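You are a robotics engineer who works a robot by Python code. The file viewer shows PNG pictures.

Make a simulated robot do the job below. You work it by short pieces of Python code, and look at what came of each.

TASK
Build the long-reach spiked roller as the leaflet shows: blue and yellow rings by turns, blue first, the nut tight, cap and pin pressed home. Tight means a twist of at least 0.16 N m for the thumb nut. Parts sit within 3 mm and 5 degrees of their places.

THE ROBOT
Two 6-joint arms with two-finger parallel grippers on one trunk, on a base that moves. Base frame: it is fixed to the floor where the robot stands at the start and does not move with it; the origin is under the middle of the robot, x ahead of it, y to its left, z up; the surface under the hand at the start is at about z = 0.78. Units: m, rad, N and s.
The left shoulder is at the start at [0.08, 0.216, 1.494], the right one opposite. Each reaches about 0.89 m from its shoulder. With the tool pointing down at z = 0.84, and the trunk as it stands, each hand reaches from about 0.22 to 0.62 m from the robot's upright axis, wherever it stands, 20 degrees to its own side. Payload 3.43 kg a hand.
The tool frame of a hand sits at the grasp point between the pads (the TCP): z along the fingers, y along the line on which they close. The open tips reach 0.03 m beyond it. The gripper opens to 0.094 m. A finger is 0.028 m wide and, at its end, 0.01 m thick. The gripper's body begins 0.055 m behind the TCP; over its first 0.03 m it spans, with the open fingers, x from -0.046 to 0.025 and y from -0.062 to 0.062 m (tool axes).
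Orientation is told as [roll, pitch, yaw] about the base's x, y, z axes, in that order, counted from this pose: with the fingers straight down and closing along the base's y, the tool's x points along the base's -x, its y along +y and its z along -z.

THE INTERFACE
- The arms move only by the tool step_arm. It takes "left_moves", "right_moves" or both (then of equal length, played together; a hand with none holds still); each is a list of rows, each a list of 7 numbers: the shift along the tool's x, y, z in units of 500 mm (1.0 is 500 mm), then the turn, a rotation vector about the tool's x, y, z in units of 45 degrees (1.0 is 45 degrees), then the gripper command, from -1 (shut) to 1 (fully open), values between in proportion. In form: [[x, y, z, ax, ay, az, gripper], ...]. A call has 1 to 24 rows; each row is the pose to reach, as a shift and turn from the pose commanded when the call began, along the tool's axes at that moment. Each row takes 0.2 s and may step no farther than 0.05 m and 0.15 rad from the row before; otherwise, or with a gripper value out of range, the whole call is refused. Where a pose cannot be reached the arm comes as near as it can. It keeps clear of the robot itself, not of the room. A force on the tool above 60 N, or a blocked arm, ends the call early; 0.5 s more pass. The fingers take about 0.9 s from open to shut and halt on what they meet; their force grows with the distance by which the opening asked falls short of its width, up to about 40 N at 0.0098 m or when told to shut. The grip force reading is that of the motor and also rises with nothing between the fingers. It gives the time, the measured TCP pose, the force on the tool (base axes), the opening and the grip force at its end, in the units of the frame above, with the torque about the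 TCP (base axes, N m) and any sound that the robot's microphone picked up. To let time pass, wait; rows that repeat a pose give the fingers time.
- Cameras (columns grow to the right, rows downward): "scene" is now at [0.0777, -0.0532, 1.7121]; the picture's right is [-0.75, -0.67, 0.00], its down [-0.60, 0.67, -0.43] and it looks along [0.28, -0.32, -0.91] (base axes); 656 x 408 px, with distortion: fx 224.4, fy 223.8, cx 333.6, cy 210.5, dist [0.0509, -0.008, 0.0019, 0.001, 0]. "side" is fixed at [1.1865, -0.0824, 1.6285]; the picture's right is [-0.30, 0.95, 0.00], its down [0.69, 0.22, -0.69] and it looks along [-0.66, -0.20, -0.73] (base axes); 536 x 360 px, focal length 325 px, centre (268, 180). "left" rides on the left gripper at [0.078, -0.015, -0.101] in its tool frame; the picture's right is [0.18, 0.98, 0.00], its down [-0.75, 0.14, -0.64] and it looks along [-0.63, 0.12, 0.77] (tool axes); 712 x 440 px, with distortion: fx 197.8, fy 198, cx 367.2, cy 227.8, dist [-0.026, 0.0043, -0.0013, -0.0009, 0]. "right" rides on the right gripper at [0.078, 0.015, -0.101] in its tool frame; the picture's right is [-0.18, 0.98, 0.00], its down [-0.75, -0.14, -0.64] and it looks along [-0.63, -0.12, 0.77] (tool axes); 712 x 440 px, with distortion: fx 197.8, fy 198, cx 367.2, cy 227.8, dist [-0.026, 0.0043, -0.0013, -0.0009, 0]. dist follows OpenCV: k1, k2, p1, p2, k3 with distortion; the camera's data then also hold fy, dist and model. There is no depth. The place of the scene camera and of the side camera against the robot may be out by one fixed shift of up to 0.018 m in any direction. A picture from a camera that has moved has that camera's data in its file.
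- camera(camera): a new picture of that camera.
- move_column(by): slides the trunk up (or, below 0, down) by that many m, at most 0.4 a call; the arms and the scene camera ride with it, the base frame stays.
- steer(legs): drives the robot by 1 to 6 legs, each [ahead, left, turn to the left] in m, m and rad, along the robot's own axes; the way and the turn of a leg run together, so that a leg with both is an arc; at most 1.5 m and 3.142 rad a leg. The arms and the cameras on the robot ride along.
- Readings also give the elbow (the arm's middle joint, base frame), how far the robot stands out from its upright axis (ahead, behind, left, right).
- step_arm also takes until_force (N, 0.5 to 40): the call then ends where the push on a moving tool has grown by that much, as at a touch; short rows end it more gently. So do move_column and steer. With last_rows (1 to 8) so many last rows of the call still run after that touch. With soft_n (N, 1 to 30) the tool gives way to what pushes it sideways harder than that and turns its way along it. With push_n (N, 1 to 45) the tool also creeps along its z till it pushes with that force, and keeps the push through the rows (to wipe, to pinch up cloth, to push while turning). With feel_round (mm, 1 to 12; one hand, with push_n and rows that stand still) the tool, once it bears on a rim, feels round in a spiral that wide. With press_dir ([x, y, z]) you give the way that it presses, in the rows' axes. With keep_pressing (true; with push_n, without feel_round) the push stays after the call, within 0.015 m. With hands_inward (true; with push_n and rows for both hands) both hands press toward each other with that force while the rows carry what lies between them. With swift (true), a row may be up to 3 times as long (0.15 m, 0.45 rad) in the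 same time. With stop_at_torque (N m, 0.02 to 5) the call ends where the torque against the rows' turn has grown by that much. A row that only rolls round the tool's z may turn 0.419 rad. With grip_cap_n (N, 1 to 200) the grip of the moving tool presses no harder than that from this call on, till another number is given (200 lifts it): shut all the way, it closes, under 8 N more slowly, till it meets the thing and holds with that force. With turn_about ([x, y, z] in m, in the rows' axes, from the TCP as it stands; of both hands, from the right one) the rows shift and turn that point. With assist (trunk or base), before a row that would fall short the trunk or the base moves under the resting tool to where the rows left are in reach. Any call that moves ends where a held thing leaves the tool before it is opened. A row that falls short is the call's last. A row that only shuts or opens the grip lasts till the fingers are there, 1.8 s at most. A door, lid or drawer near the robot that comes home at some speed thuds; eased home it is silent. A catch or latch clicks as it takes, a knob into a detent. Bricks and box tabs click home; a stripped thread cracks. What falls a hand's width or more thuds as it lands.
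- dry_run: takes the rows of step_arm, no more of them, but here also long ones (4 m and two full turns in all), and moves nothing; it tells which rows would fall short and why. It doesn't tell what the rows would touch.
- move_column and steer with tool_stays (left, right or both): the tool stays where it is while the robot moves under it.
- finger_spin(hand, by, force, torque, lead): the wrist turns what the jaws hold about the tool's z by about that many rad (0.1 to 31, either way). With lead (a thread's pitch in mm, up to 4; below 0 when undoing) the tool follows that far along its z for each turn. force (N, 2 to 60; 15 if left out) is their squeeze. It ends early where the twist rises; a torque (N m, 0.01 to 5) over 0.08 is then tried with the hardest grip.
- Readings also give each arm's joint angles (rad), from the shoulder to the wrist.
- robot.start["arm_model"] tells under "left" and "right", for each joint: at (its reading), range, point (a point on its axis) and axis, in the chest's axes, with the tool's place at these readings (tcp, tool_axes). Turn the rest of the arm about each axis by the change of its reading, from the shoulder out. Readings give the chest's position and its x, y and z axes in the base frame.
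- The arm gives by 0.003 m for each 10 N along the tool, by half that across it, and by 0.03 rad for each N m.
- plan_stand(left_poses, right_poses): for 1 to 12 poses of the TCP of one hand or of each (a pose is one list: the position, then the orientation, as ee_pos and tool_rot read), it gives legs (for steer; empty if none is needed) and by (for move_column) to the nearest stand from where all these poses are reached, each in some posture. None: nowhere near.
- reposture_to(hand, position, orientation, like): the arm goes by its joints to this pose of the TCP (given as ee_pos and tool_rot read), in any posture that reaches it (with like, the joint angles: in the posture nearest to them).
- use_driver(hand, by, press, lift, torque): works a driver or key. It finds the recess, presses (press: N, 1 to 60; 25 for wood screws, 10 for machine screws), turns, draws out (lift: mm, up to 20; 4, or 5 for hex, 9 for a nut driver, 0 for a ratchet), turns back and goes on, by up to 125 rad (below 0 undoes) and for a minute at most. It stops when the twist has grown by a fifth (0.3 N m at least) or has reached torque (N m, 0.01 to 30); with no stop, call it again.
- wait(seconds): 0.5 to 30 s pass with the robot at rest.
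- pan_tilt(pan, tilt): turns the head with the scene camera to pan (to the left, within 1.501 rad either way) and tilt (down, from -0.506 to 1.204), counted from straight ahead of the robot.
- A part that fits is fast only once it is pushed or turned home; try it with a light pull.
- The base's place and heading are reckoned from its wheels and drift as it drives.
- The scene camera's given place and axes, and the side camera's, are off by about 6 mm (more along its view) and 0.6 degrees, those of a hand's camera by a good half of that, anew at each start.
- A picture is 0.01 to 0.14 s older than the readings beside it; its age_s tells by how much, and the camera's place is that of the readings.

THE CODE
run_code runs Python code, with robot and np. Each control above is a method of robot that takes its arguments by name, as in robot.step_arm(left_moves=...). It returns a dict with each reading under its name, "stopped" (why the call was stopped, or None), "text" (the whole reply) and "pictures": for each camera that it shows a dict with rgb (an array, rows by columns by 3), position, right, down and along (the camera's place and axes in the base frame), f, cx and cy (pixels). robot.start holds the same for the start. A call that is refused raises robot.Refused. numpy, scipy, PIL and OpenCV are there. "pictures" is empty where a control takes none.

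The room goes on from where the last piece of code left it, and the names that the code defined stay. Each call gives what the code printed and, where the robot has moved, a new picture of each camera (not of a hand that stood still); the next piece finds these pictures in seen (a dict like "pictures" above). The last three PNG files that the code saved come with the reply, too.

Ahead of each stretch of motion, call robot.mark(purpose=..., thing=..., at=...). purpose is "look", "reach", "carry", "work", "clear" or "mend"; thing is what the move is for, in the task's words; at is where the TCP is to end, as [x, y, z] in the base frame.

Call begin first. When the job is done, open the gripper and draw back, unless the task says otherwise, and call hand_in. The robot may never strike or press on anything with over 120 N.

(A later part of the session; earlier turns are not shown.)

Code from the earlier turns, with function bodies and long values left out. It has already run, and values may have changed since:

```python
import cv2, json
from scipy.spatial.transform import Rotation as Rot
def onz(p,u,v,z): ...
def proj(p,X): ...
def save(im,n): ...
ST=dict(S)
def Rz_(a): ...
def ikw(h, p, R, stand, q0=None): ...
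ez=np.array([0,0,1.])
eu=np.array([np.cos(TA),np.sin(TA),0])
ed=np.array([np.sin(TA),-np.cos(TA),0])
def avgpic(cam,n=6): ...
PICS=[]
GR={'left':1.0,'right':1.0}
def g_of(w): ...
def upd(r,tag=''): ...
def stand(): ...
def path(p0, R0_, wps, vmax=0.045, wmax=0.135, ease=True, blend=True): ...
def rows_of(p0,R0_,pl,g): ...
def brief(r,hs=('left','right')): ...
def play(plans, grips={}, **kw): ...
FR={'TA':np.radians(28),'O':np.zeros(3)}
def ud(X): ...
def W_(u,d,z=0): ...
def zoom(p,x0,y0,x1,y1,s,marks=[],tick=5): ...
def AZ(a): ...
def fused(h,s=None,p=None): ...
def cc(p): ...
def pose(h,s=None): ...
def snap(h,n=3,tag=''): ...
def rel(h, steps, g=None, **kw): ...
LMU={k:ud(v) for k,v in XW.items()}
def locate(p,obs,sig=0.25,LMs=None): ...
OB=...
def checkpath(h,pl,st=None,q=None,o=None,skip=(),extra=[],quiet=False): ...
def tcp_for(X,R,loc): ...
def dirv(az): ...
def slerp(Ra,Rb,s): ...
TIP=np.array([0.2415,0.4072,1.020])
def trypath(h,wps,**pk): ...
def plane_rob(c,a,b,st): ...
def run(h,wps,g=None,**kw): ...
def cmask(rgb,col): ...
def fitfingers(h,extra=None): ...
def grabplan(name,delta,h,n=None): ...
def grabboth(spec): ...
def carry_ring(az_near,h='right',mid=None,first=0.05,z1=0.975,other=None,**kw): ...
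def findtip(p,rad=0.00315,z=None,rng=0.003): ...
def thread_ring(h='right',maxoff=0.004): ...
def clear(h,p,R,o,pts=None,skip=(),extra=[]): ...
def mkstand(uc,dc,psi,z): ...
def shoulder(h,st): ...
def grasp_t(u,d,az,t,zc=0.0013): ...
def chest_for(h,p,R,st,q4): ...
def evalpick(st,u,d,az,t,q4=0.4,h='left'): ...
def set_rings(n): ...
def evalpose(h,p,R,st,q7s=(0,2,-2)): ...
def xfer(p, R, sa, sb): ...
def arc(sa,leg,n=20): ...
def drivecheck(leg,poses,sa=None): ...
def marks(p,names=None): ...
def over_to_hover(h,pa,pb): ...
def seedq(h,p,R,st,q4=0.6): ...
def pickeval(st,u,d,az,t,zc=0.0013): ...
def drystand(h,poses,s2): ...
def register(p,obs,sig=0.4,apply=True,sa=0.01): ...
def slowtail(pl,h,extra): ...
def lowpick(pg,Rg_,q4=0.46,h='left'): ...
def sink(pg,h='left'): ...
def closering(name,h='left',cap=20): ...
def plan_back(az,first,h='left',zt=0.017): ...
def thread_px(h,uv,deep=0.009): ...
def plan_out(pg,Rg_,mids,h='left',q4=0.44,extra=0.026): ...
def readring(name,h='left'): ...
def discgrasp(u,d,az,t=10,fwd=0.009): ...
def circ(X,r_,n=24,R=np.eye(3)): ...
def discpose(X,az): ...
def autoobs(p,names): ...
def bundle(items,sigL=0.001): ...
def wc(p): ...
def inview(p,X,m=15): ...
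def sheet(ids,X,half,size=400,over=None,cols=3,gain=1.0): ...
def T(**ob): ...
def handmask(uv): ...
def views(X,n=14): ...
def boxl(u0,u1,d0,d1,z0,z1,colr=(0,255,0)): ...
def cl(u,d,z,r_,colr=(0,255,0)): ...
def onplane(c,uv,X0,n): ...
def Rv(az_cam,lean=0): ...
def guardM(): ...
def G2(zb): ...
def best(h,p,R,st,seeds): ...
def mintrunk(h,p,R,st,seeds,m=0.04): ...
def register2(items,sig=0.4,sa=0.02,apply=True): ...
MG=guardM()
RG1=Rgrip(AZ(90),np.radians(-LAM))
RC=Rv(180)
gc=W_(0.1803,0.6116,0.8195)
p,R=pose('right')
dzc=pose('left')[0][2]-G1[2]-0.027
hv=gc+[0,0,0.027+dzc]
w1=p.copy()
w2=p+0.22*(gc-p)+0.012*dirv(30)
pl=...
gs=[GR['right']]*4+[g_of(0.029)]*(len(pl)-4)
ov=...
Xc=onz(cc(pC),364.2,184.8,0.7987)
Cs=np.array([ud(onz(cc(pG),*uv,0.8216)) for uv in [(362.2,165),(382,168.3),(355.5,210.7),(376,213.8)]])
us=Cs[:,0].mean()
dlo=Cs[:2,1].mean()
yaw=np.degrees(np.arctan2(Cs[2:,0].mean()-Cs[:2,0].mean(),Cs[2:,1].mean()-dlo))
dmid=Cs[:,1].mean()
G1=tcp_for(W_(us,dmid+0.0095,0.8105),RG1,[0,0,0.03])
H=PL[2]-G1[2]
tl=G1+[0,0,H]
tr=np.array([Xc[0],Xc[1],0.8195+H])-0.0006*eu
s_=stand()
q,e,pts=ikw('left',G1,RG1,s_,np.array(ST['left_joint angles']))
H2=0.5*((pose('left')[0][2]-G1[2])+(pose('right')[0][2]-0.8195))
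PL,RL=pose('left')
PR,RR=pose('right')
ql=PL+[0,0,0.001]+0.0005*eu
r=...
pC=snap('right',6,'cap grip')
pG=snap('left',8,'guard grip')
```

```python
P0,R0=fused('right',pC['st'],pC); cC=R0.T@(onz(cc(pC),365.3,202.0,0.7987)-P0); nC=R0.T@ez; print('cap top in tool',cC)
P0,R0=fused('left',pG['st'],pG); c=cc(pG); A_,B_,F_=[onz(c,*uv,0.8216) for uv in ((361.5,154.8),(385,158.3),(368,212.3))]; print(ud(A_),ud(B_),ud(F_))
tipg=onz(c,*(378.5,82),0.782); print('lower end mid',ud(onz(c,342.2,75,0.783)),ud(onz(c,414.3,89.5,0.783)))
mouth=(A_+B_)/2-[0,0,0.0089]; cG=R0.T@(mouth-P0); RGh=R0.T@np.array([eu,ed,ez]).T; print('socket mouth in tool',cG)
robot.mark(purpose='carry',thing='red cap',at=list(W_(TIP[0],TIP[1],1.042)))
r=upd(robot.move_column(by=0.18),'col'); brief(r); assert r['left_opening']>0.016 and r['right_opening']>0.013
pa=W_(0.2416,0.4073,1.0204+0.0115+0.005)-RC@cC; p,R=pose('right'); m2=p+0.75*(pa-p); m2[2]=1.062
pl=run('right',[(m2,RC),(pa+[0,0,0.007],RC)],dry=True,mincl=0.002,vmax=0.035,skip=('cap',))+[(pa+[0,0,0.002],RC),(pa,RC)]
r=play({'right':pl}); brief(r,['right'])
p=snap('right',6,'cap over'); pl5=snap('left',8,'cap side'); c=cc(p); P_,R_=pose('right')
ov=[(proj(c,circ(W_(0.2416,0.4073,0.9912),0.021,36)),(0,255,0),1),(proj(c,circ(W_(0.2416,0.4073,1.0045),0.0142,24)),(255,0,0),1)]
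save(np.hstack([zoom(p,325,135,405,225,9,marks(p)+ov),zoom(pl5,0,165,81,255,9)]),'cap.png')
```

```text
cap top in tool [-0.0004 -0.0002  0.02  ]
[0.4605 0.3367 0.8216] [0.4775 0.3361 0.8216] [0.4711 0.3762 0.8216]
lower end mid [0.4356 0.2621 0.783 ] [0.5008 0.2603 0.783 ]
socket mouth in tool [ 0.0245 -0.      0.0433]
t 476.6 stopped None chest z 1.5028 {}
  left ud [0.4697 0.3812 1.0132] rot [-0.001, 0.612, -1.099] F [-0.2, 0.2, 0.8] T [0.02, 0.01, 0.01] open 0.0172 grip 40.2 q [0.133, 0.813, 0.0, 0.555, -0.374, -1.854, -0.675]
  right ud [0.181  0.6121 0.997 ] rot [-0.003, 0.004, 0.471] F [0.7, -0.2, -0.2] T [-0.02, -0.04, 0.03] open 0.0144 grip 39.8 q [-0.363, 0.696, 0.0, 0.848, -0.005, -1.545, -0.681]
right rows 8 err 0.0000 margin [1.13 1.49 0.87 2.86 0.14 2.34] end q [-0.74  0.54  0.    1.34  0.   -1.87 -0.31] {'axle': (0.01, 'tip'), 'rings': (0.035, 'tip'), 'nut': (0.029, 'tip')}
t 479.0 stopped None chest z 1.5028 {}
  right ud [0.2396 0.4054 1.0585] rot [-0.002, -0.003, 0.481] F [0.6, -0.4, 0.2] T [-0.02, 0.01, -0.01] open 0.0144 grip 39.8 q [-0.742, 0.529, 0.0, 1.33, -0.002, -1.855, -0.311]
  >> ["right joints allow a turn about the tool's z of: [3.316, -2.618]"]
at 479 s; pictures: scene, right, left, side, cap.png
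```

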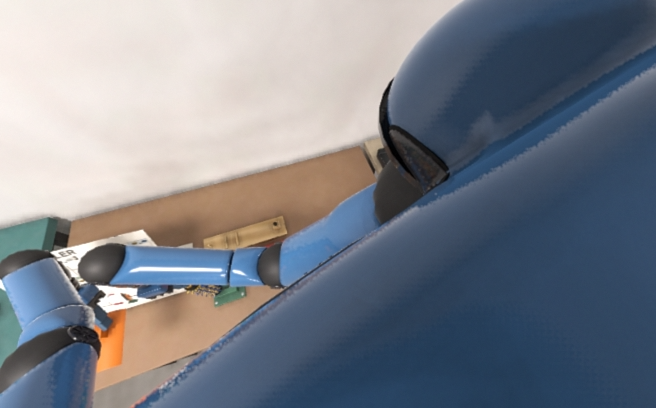

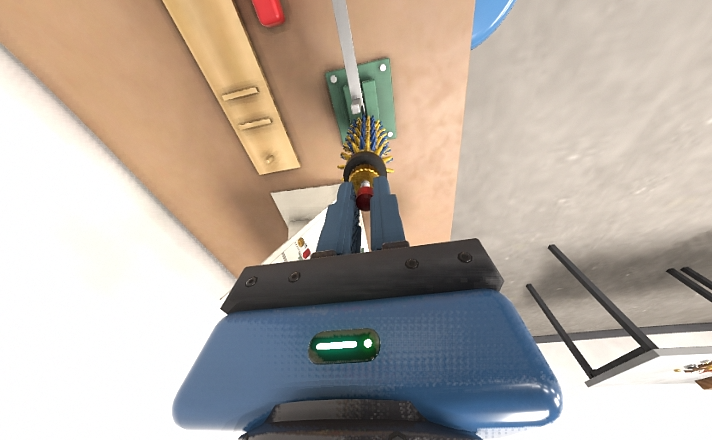

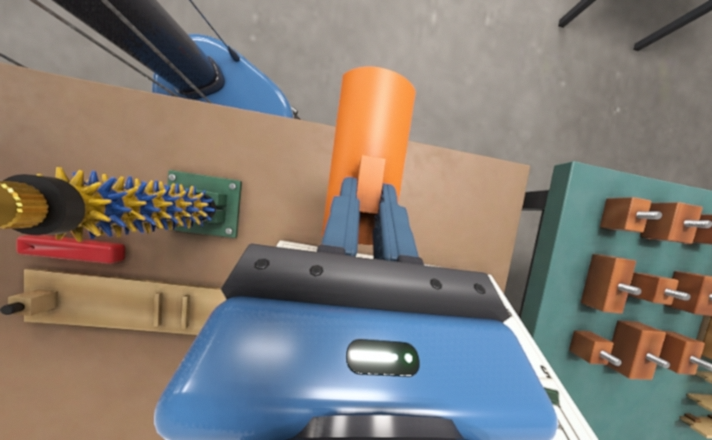

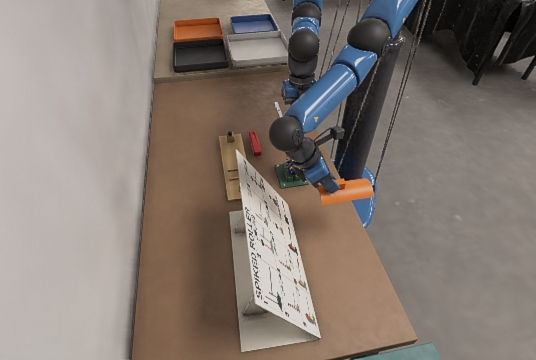

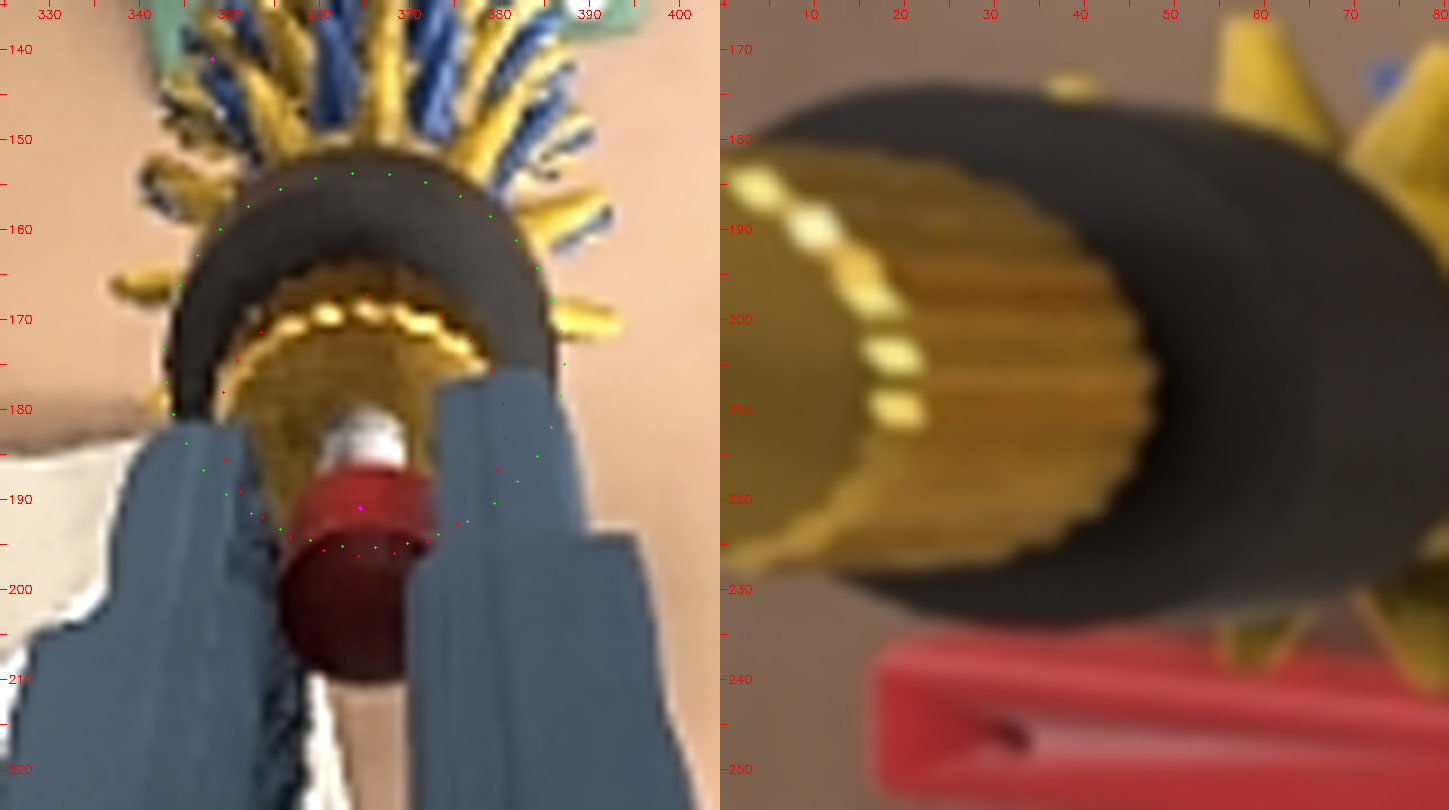

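```python
from scipy.optimize import brentq
cl5=cc(pl5); A0=W_(0.2416,0.4073)
def zof(r_,x): return brentq(lambda z:proj(cl5,circ(A0+[0,0,z],r_,200))[:,0].max()-x,0.96,1.02)
print('disc top',zof(0.021,64),'disc bottom',zof(0.021,86.0),'nut bottom',zof(0.0146,48.3),'nut top',zof(0.0142,19))
def edgefit(p,X,r_,a0,half,sign,rng=0.003,n=40):
    # centre of a level circle from its arc facing heading a0 (rad), by the radial brightness step
    c=cc(p); g=cv2.GaussianBlur(p['rgb'].astype(np.float32).mean(2),(0,0),0.5); a=a0+np.linspace(-half,half,n); E=np.c_[np.cos(a),np.sin(a),0*a]; best=(-1e9,)
    def samp(P): uv=proj(c,P).astype(np.float32); return cv2.remap(g,uv[None,:,0],uv[None,:,1],cv2.INTER_LINEAR)[0]
    for dx in np.arange(-rng,rng,0.0001):
        for dy in np.arange(-rng,rng,0.0001):
            C=X+[dx,dy,0]; s=(sign*(samp(C+(r_+0.0005)*E)-samp(C+(r_-0.0005)*E))).mean()
            if s>best[0]: best=(s,C)
    return best[1],best[0]
c=cc(p); a0=np.arctan2(*(c['position']-A0)[1::-1])
for nm_,z,r_,sg,hf in (('disc bottom',0.9815,0.021,1,1.25),('nut bottom',0.9925,0.0144,-1,0.9),('axle at nut',1.004,0.004,-1,1.3)):
    X,s=edgefit(p,A0+[0,0,z],r_,a0,hf,sg); print(nm_,ud(X),round(float(s),1))
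print('cap',ud(P_+R_@cC),'normal',ud(FR['O']+R_@nC))
X,s=edgefit(p,P_+R_@(cC+[0,0,0.0115]),0.0079,a0-0.25,0.7,1); print('cap bottom by its edge',ud(X),s)
```

```text
disc top 0.990813032160919 disc bottom 0.9792193180141597 nut bottom 0.99305751013533 nut top 1.0044099242525548
disc bottom [0.2424 0.4076 0.9815] 39.7
nut bottom [0.2435 0.4086 0.9925] 9.2
axle at nut [0.2438 0.4071 1.004 ] 47.8
cap [0.2405 0.4062 1.0388] normal [-0.0053  0.0019  1.    ]
cap bottom by its edge [0.2409 0.4066 1.0273] 40.90809
at 479 s; pictures: none, as the robot has not moved
```

```python
(Pp,Rp),s=locate(p,autoobs(p,['s1','s2','s4','post'])); print('pose by landmarks',(ud(FR['O']+Pp-P_)*1000).round(1))
D=P_+R_@(cC)+0.0002*(eu+ed); off=(W_(0.2429,0.4075)-D)*[1,1,0]; lev=np.cross(R_@nC,[0,0,1.]); o2=off+np.cross(lev,P_-D+[0,0,0.0115]); print((ud(FR['O']+off)*1000).round(2))
zb=D[2]-0.0115; zs=[zb-0.0015,1.0235,1.022,1.0208,1.0196,1.0184,1.0172,1.016,1.0148,1.0136,1.0124,1.0112,1.010]
r=rel('right',[list(o2+[0,0,z-zb])+list(lev) for z in zs],until_force=4,soft_n=1.5)
P_,R_=pose('right'); print(r['stopped'],'cap top',ud(P_+R_@cC),r['right_wrist_force'],r['right_torque'],r.get('heard'))
p=snap('right',6,'cap on'); c=cc(p); P_,R_=pose('right')
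ov=[(proj(c,circ((P_+R_@cC)*[1,1,0]+[0,0,0.9908],0.021,36)),(0,255,0),1),(proj(c,circ((P_+R_@cC)*[1,1,0]+[0,0,1.0044],0.0142,24)),(255,0,0),1)]
save(zoom(p,325,145,405,225,10,ov),'cap.png')
```

```text
pose by landmarks [-1.1  0.4  0. ]
[2.23 1.05 0.  ]
None cap top [0.2422 0.4066 1.0234] [-1.2, -1.0, 2.9] [-0.07, 0.01, 0.01] None
at 482 s; pictures: scene, right, side, cap.png
```

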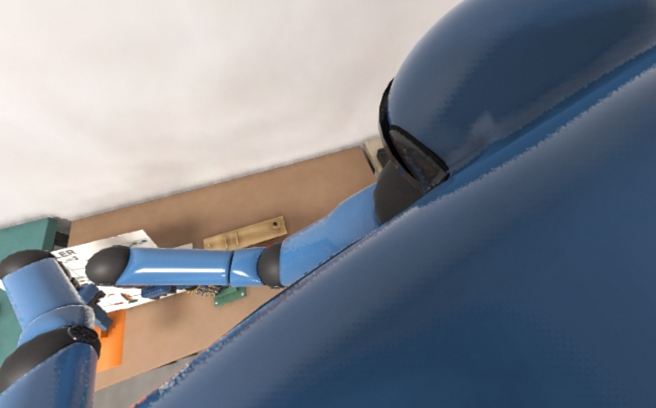

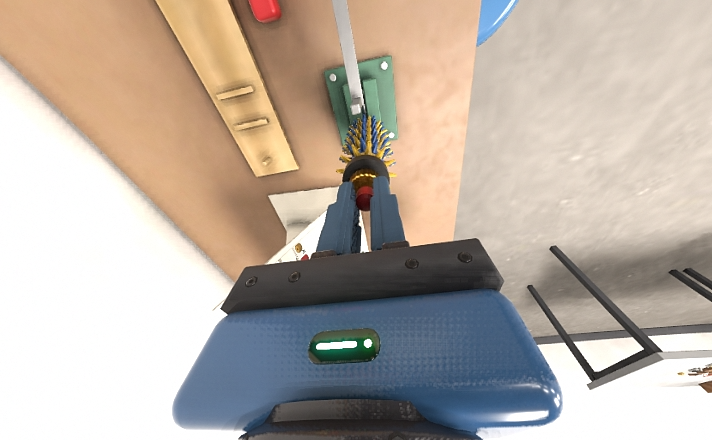

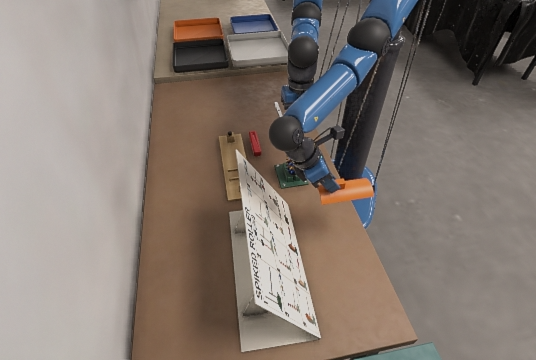

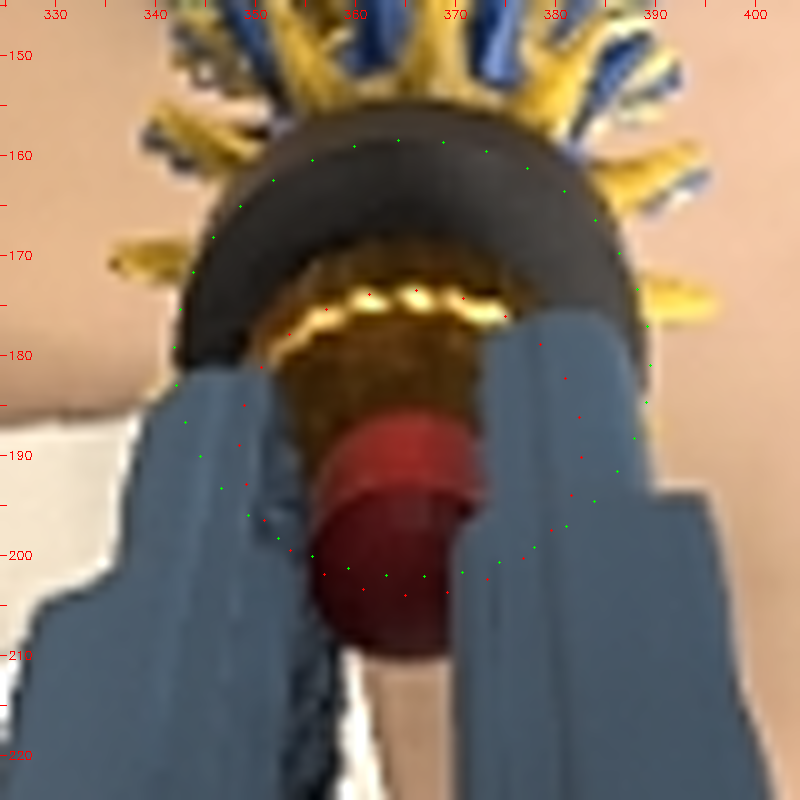

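```python
robot.mark(purpose='work',thing='red cap',at=list(P_-[0,0,0.002])); z_before=P_[2]
r=rel('right',[[0,0,0]]*6,push_n=25); brief(r,['right']); print(r.get('right_mean force'))
p=snap('right',6,'cap pressed'); c=cc(p); P_,R_=pose('right'); print('sank',z_before-P_[2],'cap top',ud(P_+R_@cC))
ov=[(proj(c,circ((P_+R_@cC)*[1,1,0]+[0,0,0.9908],0.021,36)),(0,255,0),1),(proj(c,circ((P_+R_@cC)*[1,1,0]+[0,0,1.0044],0.0142,24)),(255,0,0),1),(proj(c,circ(P_+R_@cC,0.0078,16)),(0,255,255),1)]
save(zoom(p,325,145,405,225,10,ov),'cap.png')
```

```text
t 483.3 stopped None chest z 1.5025 {'heard': 'snap'}
  right ud [0.2412 0.4062 1.0418] rot [-0.009, -0.004, 0.479] F [-3.6, -4.1, 25.3] T [-0.07, 0.07, -0.03] open 0.0144 grip 40.0 q [-0.742, 0.534, 0.0, 1.262, -0.007, -1.794, -0.309]
  >> ["right joints allow a turn about the tool's z of: [3.316, -2.618]", 'heard: snap']
[-3.52, -3.59, 20.1]
sank 0.0016672133180473114 cap top [0.2421 0.4075 1.0217]
at 483 s; pictures: scene, side, cap.png
```

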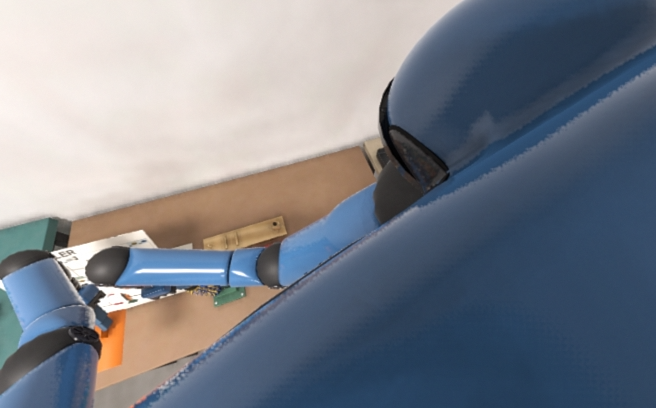

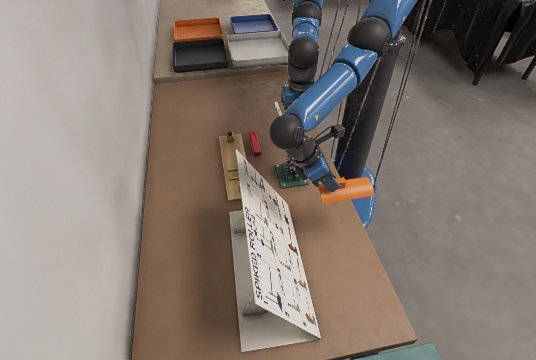

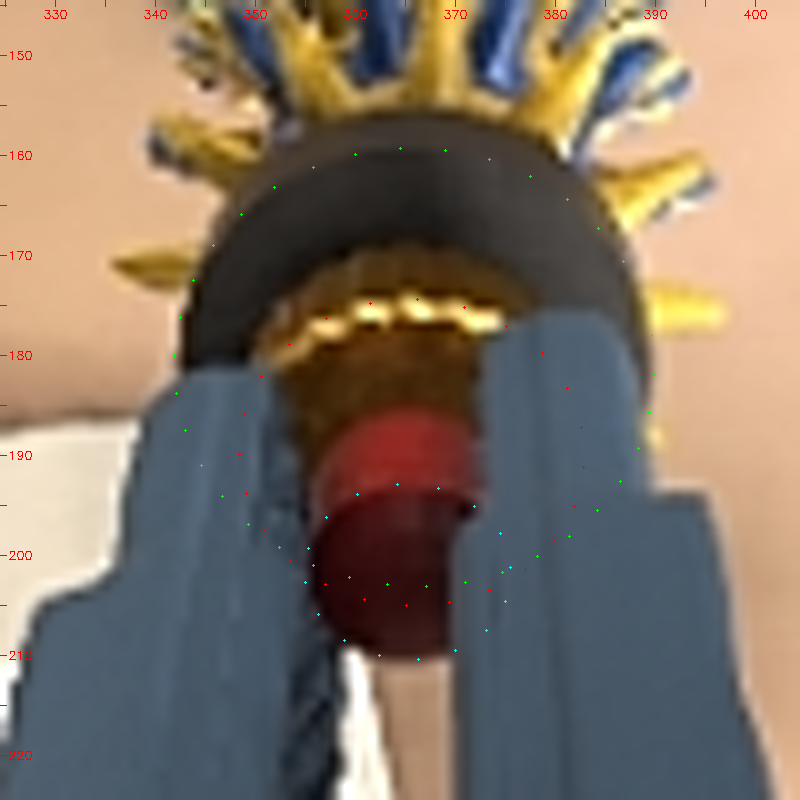

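```python
z_home=P_[2]
r=rel('right',[[0,0,0.003],[0,0,0.0055]]); F=r['right_wrist_force'][2]; print(F,pose('right')[0][2]-z_home)
dz=max(0.0004,(F+3)*0.0003)
r=rel('right',[[0,0,dz*0.6],[0,0,dz],[0,0,dz],[0,0,dz]]); print(dz,r['right_wrist_force'],r.get('right_mean force'),pose('right')[0][2]-z_home,r.get('heard'))
```

```text
12.5 0.0004915024142626567
0.00465 [-2.0, -2.8, 4.4] [-1.77, -1.82, 4.43] -0.00012077127868970194 None
at 485 s; pictures: scene, side
```

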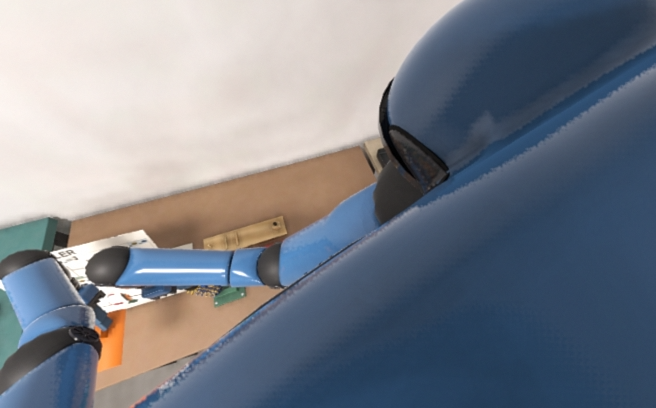

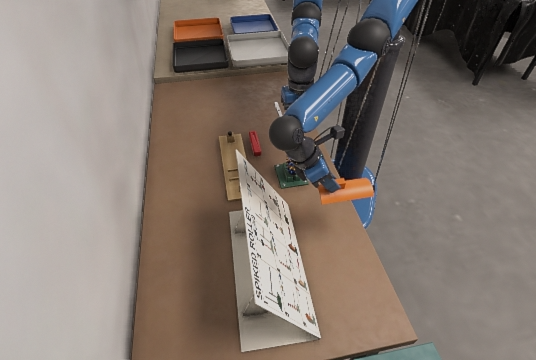

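```python
r=rel('right',[[0,0,0.002],[0,0,0.0037],[0,0,0.0037],[0,0,0.0037]]); Fm=r.get('right_mean force'); rise=pose('right')[0][2]-z_home; print(r['right_wrist_force'],Fm,rise,r.get('heard'))
if Fm[2]<-1.3 and rise<0.0018:
    robot.mark(purpose='clear',thing='red cap',at=list(pose('right')[0]+[0,0,0.03]))
    r=rel('right',[[0,0,0]],g=g_of(0.05)); brief(r,['right'])
    p=snap('right',6,'cap released'); c=cc(p)
    ov=[(proj(c,circ(W_(0.2418,0.4074,0.9908),0.021,36)),(0,255,0),1),(proj(c,circ(W_(0.2418,0.4074,1.0217),0.0078,16)),(0,255,255),1)]
    save(zoom(p,325,145,405,225,10,ov),'cap.png')
```

```text
[-0.3, -1.8, -0.5] [-0.6, -2.42, -1.23] 0.00025036611881690263 None
at 486 s; pictures: scene, side
```

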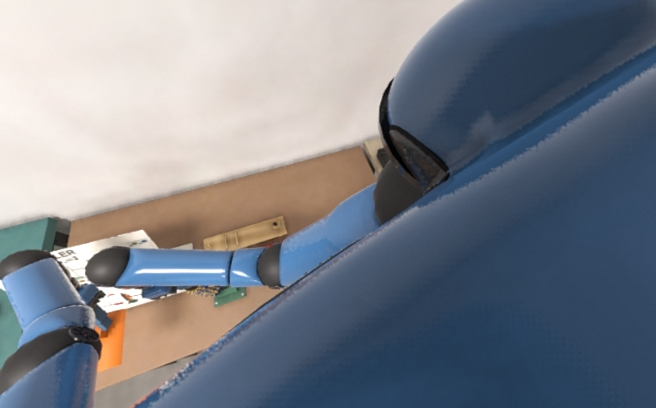

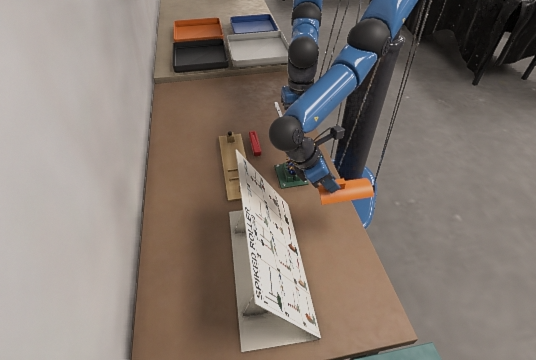

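```python
r=rel('right',[[0,0,0.0012]]*3); Fm=r.get('right_mean force'); rise=pose('right')[0][2]-z_home; print(r['right_wrist_force'],Fm,rise,r.get('heard'))
if Fm[2]<-1.8 and rise<0.0018:
    robot.mark(purpose='clear',thing='red cap',at=list(pose('right')[0]+[0,0,0.03]))
    r=rel('right',[[0,0,0]],g=g_of(0.05)); brief(r,['right'])
    p=snap('right',6,'cap released'); c=cc(p)
    ov=[(proj(c,circ(W_(0.2418,0.4074,0.9908),0.021,36)),(0,255,0),1),(proj(c,circ(W_(0.2418,0.4074,1.0217),0.0078,16)),(0,255,255),1)]
    save(zoom(p,325,145,405,225,10,ov),'cap.png')
```

```text
[-1.0, -2.9, -6.5] [-0.95, -2.16, -6.3] -0.00014377966619427696 None
t 488.4 stopped None chest z 1.5037 {}
  right ud [0.2408 0.4058 1.0417] rot [-0.009, 0.002, 0.483] F [0.9, -0.3, 0.4] T [0.01, 0.01, 0.01] open 0.0494 grip 0.1 q [-0.744, 0.527, 0.0, 1.281, -0.009, -1.805, -0.311]
  >> ["right joints allow a turn about the tool's z of: [3.316, -2.618]"]
at 488 s; pictures: scene, right, side, cap.png
```

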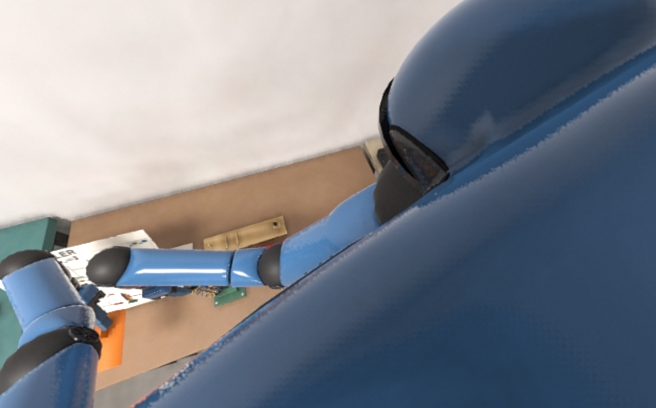

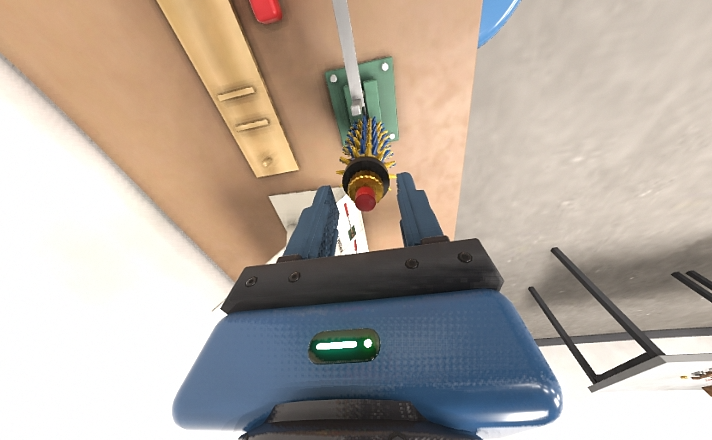

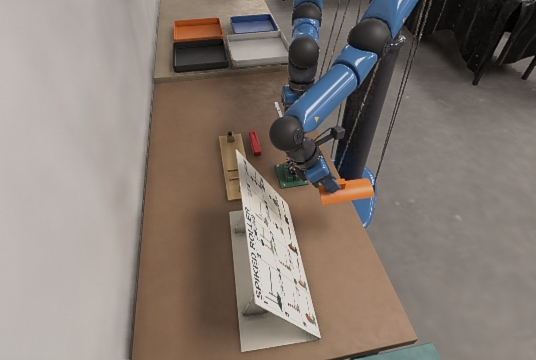

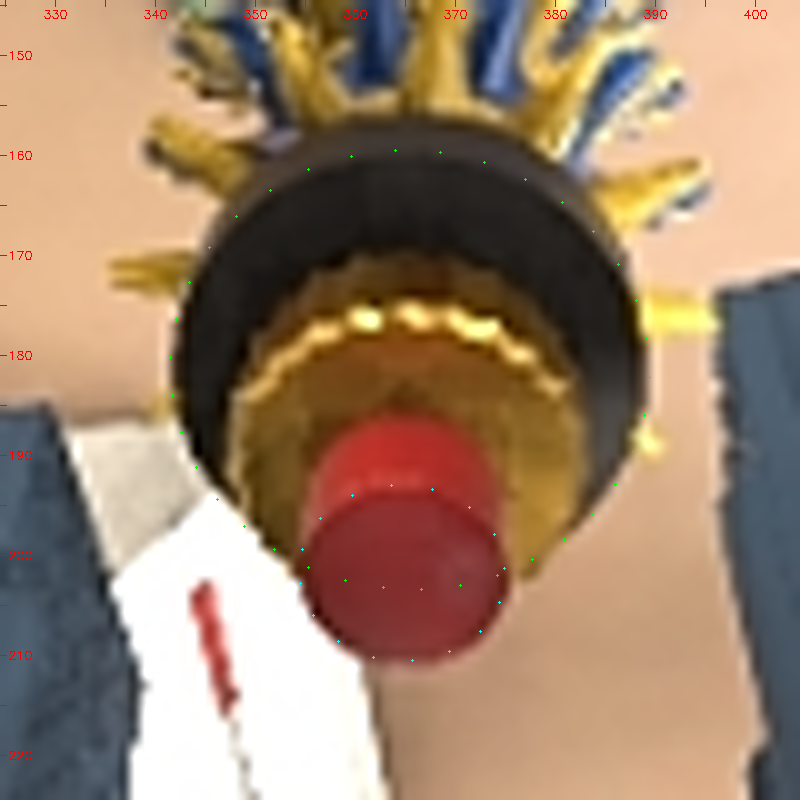

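```python
OB['axle']=(np.array([[0.2417,0.4074,z] for z in np.arange(0.98,1.0151,0.005)]),0.008)
for k in ('guard','socket','cap'): OB.pop(k,None)
OB['handle']=(np.array([[u,0.507+a,0.792] for u in np.arange(-0.024,0.083,0.005) for a in (-0.003,0.003)]),0.0135)
# guard points in its own frame (lying: u across, d along from the socket's mouth, z up from the socket's axis)
GP=np.array([[r_*np.sin(a),d,-0.0515+r_*np.cos(a)] for d in np.arange(-0.075,0.0665,0.005) for a in np.linspace(-1.06,1.06,17) for r_ in (0.036,0.039)]+[[a,d,b] for d in np.arange(0,0.041,0.005) for a in (-0.009,0.009) for b in (-0.009,0.009)])
GPt=cG+GP@RGh.T
def gclear(p,R):
    X=p+GPt@R.T; out={}
    for k,(U,rad) in OB.items():
        if k=='wall': continue
        Y=FR['O']+U[:,:1]*eu+U[:,1:2]*ed+U[:,2:]*ez; out[k]=float(np.sqrt(((X[:,None]-Y[None])**2).sum(-1)).min()-rad)
    return out
Ffin=MG@np.array([eu,ed,ez]).T
def gpose(u,d,z,F=None):
    R=(Ffin if F is None else F)@RGh.T; return W_(u,d,z)-R@cG,R
POST=np.array([0.1897,0.4073]); pT,RT=gpose(*POST,1.037); p,R=pose('left'); print(np.degrees(Rot.from_matrix(RT@R.T).magnitude()))
def mouthpose(x,s): Rs=slerp(R,RT,s); return W_(*x)-Rs@cG,Rs
print('mouth now',ud(p+R@cG))
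best_=None
for wpx in ([((0.40,0.305,0.985),0.2),((0.27,0.29,1.0),0.52),((0.175,0.335,1.03),0.85),((0.165,0.395,1.041),0.99)],
            [((0.39,0.315,0.975),0.25),((0.26,0.30,0.99),0.62),((0.17,0.34,1.03),0.92),((0.165,0.395,1.041),1.0)],
            [((0.39,0.32,0.97),0.33),((0.26,0.305,0.985),0.75),((0.17,0.345,1.03),0.98),((0.165,0.395,1.041),1.0)]):
    wp=[mouthpose(x,s) for x,s in wpx]+[(pT,RT)]; pl=path(p,R,wp,vmax=0.04,wmax=0.13); o=checkpath('left',pl)
    fine=path(p,R,wp,vmax=0.015,wmax=0.05,ease=False); G=[gclear(*x) for x in fine]
    print([round(float(x[0][5]),2) for x in o],{k:round(min(g[k] for g in G),3) for k in G[0] if min(g[k] for g in G)<0.05})
```

```text
119.96884245913049
mouth now [0.4693 0.3362 0.9922]
left rows 18 err 0.0047 dq 0.29 margin [1.   1.   0.43 1.85 0.   1.51] end q [-0.8   0.11  0.    1.74 -1.01 -1.95  1.49] 
   near: {}
[-1.93, -1.99, -2.01, -2.01, -2.01, -2.0, -1.98, -1.96, -1.94, -1.93, -1.94, -1.96, -1.99, -2.01, -2.01, -2.01, -1.99, -1.95] {'axle': 0.028, 'post': 0.003, 'bar': 0.046, 'tube': 0.025, 'rings': 0.007, 'disc': 0.015, 'nut': 0.021}
left rows 19 err 0.0068 dq 0.25 margin [0.99 0.98 0.47 1.84 0.   1.5 ] end q [-0.8   0.11  0.    1.74 -1.01 -1.95  1.49] 
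   near: {'axle': (0.043, 'body')}
[-1.91, -1.96, -1.98, -1.98, -1.96, -1.94, -1.92, -1.89, -1.87, -1.85, -1.84, -1.85, -1.89, -1.95, -2.0, -2.01, -2.01, -1.99, -1.95] {'axle': 0.028, 'post': 0.006, 'bar': 0.048, 'tube': 0.025, 'rings': 0.007, 'disc': 0.015, 'nut': 0.021}
left rows 20 err 0.0081 dq 0.23 margin [0.97 0.95 0.51 1.84 0.   1.49] end q [-0.8   0.11  0.    1.74 -1.01 -1.95  1.49] 
   near: {'axle': (0.039, 'body'), 'nut': (0.048, 'body')}
[-1.9, -1.94, -1.95, -1.94, -1.93, -1.9, -1.87, -1.83, -1.79, -1.76, -1.74, -1.73, -1.75, -1.8, -1.89, -1.98, -2.01, -2.01, -1.99, -1.95] {'axle': 0.028, 'post': 0.007, 'tube': 0.025, 'rings': 0.007, 'disc': 0.015, 'nut': 0.021}
at 488 s; pictures: none, as the robot has not moved
```

```python
F0=np.array([eu,ed,ez]).T
sgn=1 if (Rot.from_rotvec(eu*0.1).as_matrix()@ed)[2]>0 else -1
def gF(beta,az): return Rz_(AZ(az)-AZ(90))@Rot.from_rotvec(sgn*eu*np.radians(beta)).as_matrix()@F0
print(np.abs(gF(90,0)-Ffin).max())
for wpx in ([((0.385,0.315,0.985),32,76),((0.265,0.30,1.0),68,52),((0.195,0.345,1.036),88,28),((0.186,0.393,1.042),90,10),((0.1897,0.4073,1.025),90,0)],):
    wp=[gpose(*x,gF(b,a)) for x,b,a in wpx]+[gpose(*POST,0.985)]; plG=path(p,R,wp,vmax=0.036,wmax=0.135)
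    plG+=[gpose(*POST,z) for z in (0.974,0.967,0.9635)]
    o=checkpath('left',plG)
    fine=path(p,R,wp+[plG[-1]],vmax=0.012,wmax=0.04,ease=False); G=[gclear(*x) for x in fine]
    print([round(float(x[0][5]),2) for x in o],{k:round(min(g[k] for g in G),3) for k in G[0] if min(g[k] for g in G)<0.05})
print(len(plG),[ud(x[0]+x[1]@cG).round(3).tolist() for x in plG[-10:]])
RHp=Rv(180,18); hw=W_(-0.075,0.585,0.95); pr,Rr=pose('right'); w1=pr+0.004*dirv(180); w1[2]=1.066; w2=pr+0.2*(hw-pr); w2[2]=1.062
plR=run('right',[(w1,Rr),(w2,slerp(Rr,RHp,0.05)),(hw,RHp)],dry=True,mincl=0.005,vmax=0.045)
n=max(len(plG),len(plR)); qs={h:np.array(ST[h+'_joint angles']) for h in ('left','right')}; D_=[]
def armpts(h,p_,R_):
    qs[h],e,pts=ikw(h,p_,R_,stand(),qs[h]); return np.r_[np.linspace(pts[3],pts[5],12),np.linspace(pts[5],p_,10),[p_+R_@[0.088,0,-0.113]]]
for i in range(n):
    a=armpts('left',*plG[min(i,len(plG)-1)]); b=armpts('right',*plR[min(i,len(plR)-1)]); D_.append(round(float(np.sqrt(((a[:,None]-b[None])**2).sum(-1)).min()),2))
print(D_)
```

```text
3.885780586188048e-16
left rows 24 err 0.0000 dq 0.31 margin [1.01 0.68 0.24 1.85 0.   1.31] end q [-0.8   0.1   0.    1.52 -0.95 -1.83  1.69] 
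   near: {'axle': (0.034, 'tip'), 'post': (0.025, 'tip'), 'tube': (0.04, 'tip'), 'rings': (0.024, 'tip'), 'disc': (0.026, 'tip'), 'nut': (0.027, 'tip')}
[-1.93, -1.98, -2.0, -2.0, -1.97, -1.91, -1.84, -1.73, -1.61, -1.47, -1.32, -1.29, -1.36, -1.49, -1.6, -1.72, -1.81, -1.89, -1.93, -1.89, -1.87, -1.85, -1.83, -1.83] {'axle': 0.024, 'post': 0.007, 'bar': 0.01, 'tube': 0.022, 'rings': 0.004, 'disc': 0.011, 'nut': 0.018}
24 [[0.196, 0.341, 1.035], [0.19, 0.36, 1.039], [0.186, 0.382, 1.041], [0.187, 0.398, 1.04], [0.19, 0.407, 1.025], [0.19, 0.407, 0.997], [0.19, 0.407, 0.985], [0.19, 0.407, 0.974], [0.19, 0.407, 0.967], [0.19, 0.407, 0.964]]
right rows 11 err 0.0000 margin [1.13 1.16 0.74 2.57 0.07 1.81] end q [ 0.17  0.01  0.    1.68  0.29 -1.58 -1.19] {'axle': (0.018, 'tip'), 'rings': (0.03, 'tip'), 'disc': (0.035, 'tip'), 'nut': (0.023, 'tip')}
[0.13, 0.18, 0.22, 0.28, 0.33, 0.36, 0.39, 0.41, 0.44, 0.44, 0.44, 0.4, 0.37, 0.33, 0.29, 0.26, 0.23, 0.21, 0.2, 0.19, 0.19, 0.19, 0.19, 0.19]
at 488 s; pictures: scene, side
```

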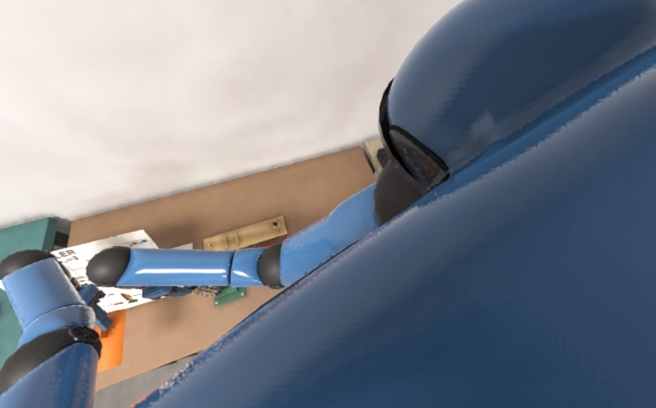

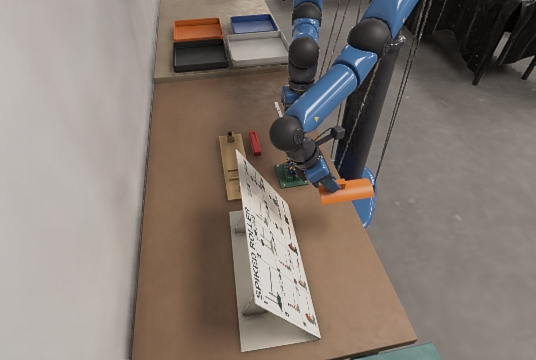

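```python
Rmid=gpose(0,0,0,gF(90,20))[1]
def mp(x,s): Rs=slerp(R,Rmid,s); return W_(*x)-Rs@cG,Rs
pT,RT=gpose(*POST,1.037)
wp=[mp((0.395,0.33,0.968),0.36),mp((0.275,0.315,0.985),0.78),mp((0.19,0.348,1.034),1.0),gpose(0.183,0.393,1.043,gF(90,8)),(pT,RT)]
plG=path(p,R,wp,vmax=0.034,wmax=0.125); o=checkpath('left',plG)
fine=path(p,R,wp,vmax=0.012,wmax=0.04,ease=False); G=[gclear(*x) for x in fine]
print([round(float(x[0][5]),2) for x in o],[round(float(x[0][1]),2) for x in o],{k:round(min(g[k] for g in G),3) for k in G[0] if min(g[k] for g in G)<0.05})
n=len(plG); pr_=plR+[plR[-1]]*(n-len(plR))
print(robot.dry_run(left_moves=rows_of(p,R,plG,-1),right_moves=rows_of(*pose('right'),pr_,GR['right']))['text'])
```

```text
left rows 20 err 0.0000 dq 0.23 margin [0.99 0.83 0.41 1.85 0.05 1.51] end q [-0.8   0.11  0.    1.74 -1.01 -1.95  1.49] 
   near: {'axle': (0.048, 'body')}
[-1.9, -1.93, -1.93, -1.92, -1.89, -1.85, -1.8, -1.74, -1.67, -1.61, -1.55, -1.5, -1.49, -1.55, -1.65, -1.73, -1.82, -1.9, -1.94, -1.95] [0.73, 0.61, 0.51, 0.42, 0.33, 0.25, 0.16, 0.07, -0.02, -0.1, -0.18, -0.25, -0.31, -0.32, -0.3, -0.24, -0.12, 0.01, 0.08, 0.11] {'axle': 0.025, 'post': 0.012, 'tube': 0.022, 'rings': 0.004, 'disc': 0.011, 'nut': 0.018}
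every row is in reach
at 488 s; pictures: scene, side
```

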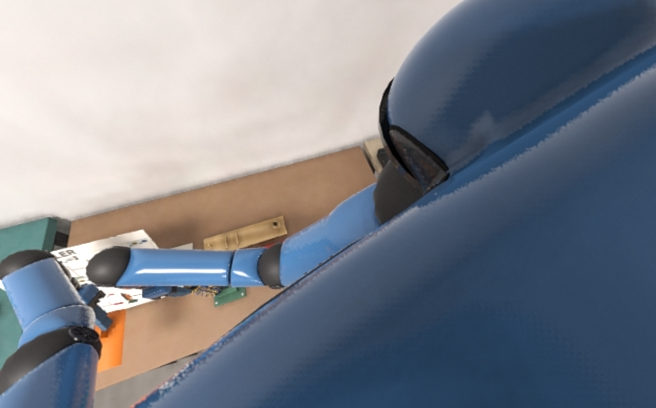

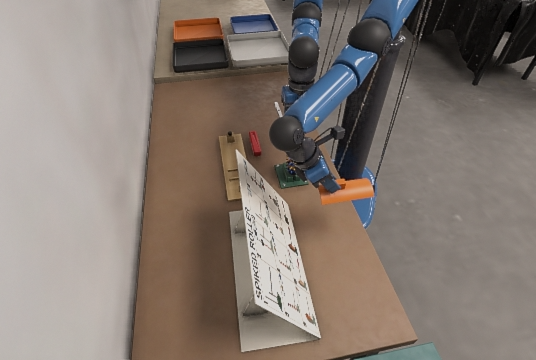

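```python
wp=[mp((0.395,0.33,0.968),0.36),mp((0.27,0.312,0.985),0.78),mp((0.178,0.349,1.034),1.0),gpose(0.174,0.396,1.043,gF(90,7)),(pT,RT)]
plG=path(p,R,wp,vmax=0.034,wmax=0.125); o=checkpath('left',plG)
fine=path(p,R,wp,vmax=0.012,wmax=0.04,ease=False); G=[gclear(*x) for x in fine]; gm={k:round(min(g[k] for g in G),3) for k in G[0] if min(g[k] for g in G)<0.05}; print(gm)
n=len(plG); pr_=plR+[plR[-1]]*(n-len(plR))
t=robot.dry_run(left_moves=rows_of(p,R,plG,-1),right_moves=rows_of(*pose('right'),pr_,GR['right']))['text']; print(t,n)
assert 'every row' in t and min(gm.values())>=0.006 and n<=24
robot.mark(purpose='carry',thing='orange guard',at=list(gpose(*POST,0.909)[0]))
r=play({'left':plG,'right':plR}); brief(r)
pg1=snap('left',6,'guard high'); pr1=snap('right',5,'handle wait'); c=cc(pg1); P_,R_=pose('left'); print('mouth',ud(P_+R_@cG))
ov=[(proj(c,np.array([W_(0.1897+a,0.4073+b,0.9537) for a in (-.0045,.0045) for b in (-.0045,.0045)])),(255,0,255),2)]
save(zoom(pg1,290,60,450,260,5,ov+marks(pg1,('s1','s2','s3','s4')),tick=10),'guard.png')
```

```text
left rows 20 err 0.0000 dq 0.23 margin [0.95 0.82 0.4  1.84 0.05 1.51] end q [-0.8   0.11  0.    1.74 -1.01 -1.95  1.49] 
   near: {'axle': (0.048, 'body')}
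{'axle': 0.028, 'post': 0.008, 'bar': 0.05, 'tube': 0.025, 'rings': 0.007, 'disc': 0.015, 'nut': 0.021}
every row is in reach 20
t 492.7 stopped None chest z 1.5037 {}
  left ud [0.1672 0.4055 1.0815] rot [-0.003, -0.959, 0.479] F [0.3, -0.3, 0.0] T [0.0, -0.01, 0.01] open 0.0172 grip 40.0 q [-0.803, 0.106, 0.0, 1.744, -1.014, -1.953, 1.491]
  right ud [-0.0765  0.5831  0.9498] rot [0.005, -0.316, 0.475] F [-0.4, -0.2, -0.2] T [-0.03, -0.02, -0.01] open 0.0494 grip 0.1 q [0.166, 0.01, 0.0, 1.688, 0.295, -1.59, -1.189]
  >> ["left joints allow a turn about the tool's z of: [4.363, -1.396]", "right joints allow a turn about the tool's z of: [4.189, -1.745]"]
mouth [0.1888 0.406  1.0369]
at 493 s; pictures: scene, right, left, side, guard.png
```

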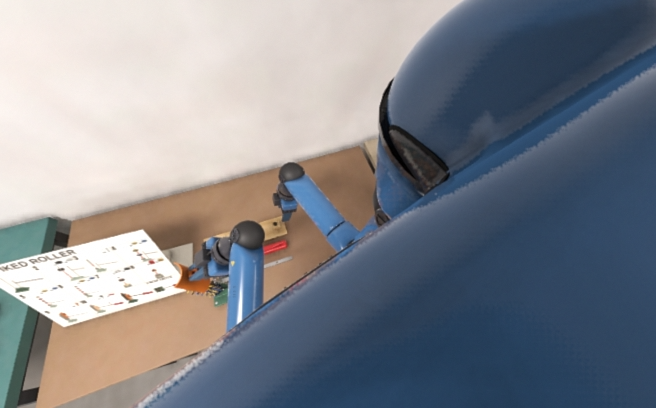

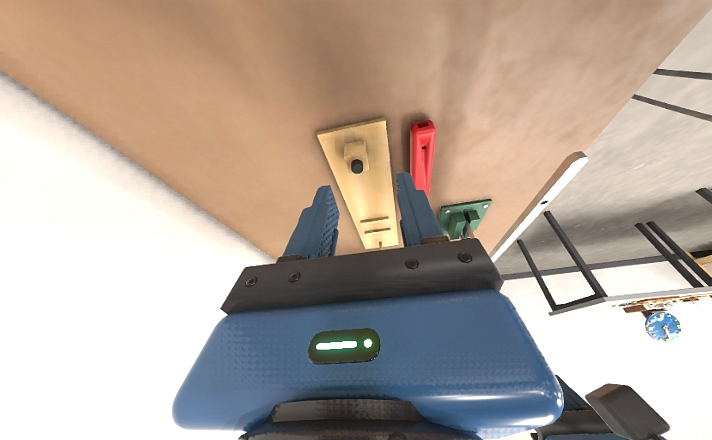

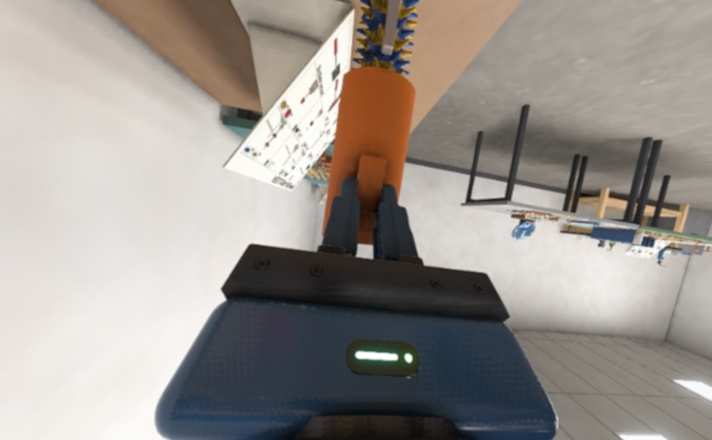

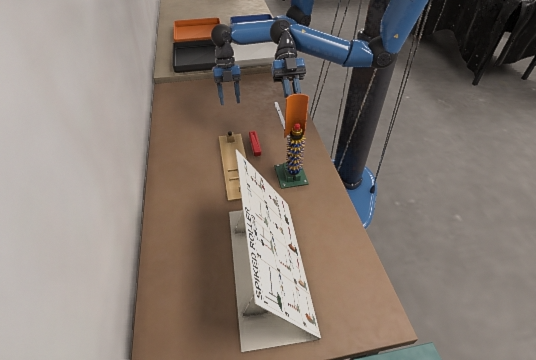

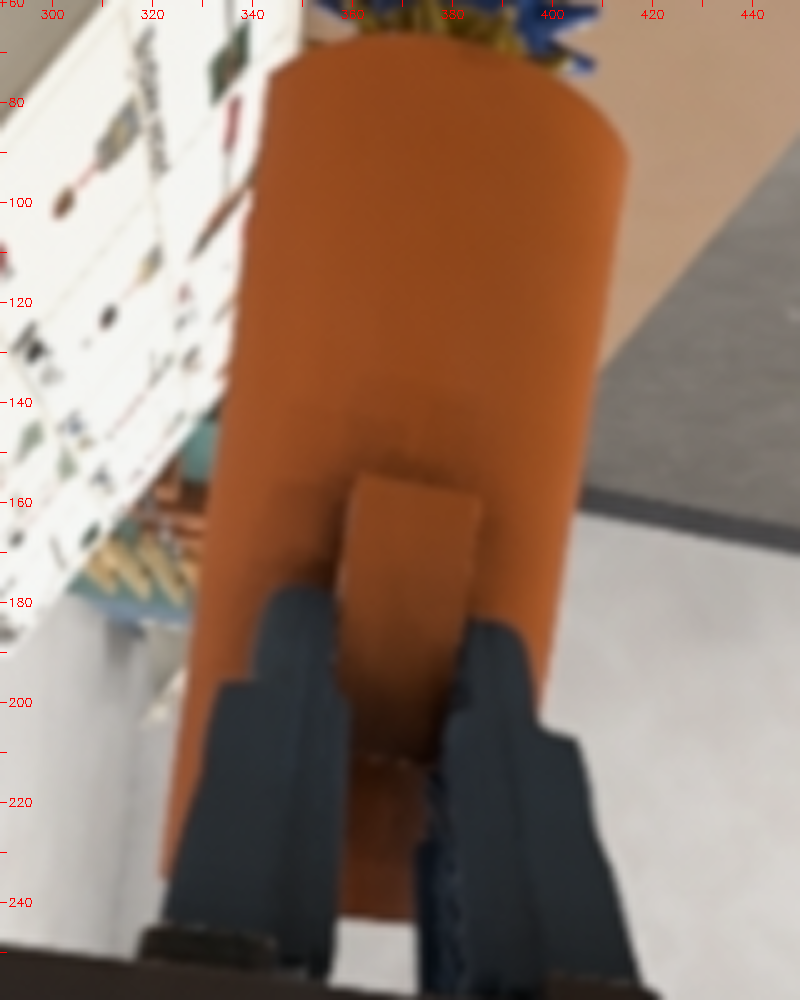

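```python
def postlines(u=0.1897,d=0.4073,w=0.0045,zt=0.9537): return boxl(u-w,u+w,d-w,d+w,0.909,zt,(0,255,0))
i=[k for k,q in enumerate(PICS) if q is pg1][0]; j=[k for k,q in enumerate(PICS) if q is pr1][0]
save(np.hstack([sheet([i],W_(0.1897,0.4073,0.955),0.022,size=600,over=postlines(),cols=1,gain=1.3),sheet([j],W_(-0.03,0.507,0.795),0.03,size=600,over=boxl(-0.0355,0.0945,0.493,0.521,0.78,0.804)+boxl(-0.0355,-0.0354,0.5007,0.5133,0.7877,0.7963,(0,255,255)),cols=1)]),'post.png')
save(np.hstack([sheet([j],W_(-0.04,0.4075,0.905),0.03,size=600,over=boxl(-0.057,0.18,0.4015,0.4135,0.901,0.909),cols=1),cv2.resize(zoom(avgpic('side',4),270,85,320,190,6),(286,600))]),'bar.png')
```

```text
at 493 s; pictures: post.png, bar.png
```

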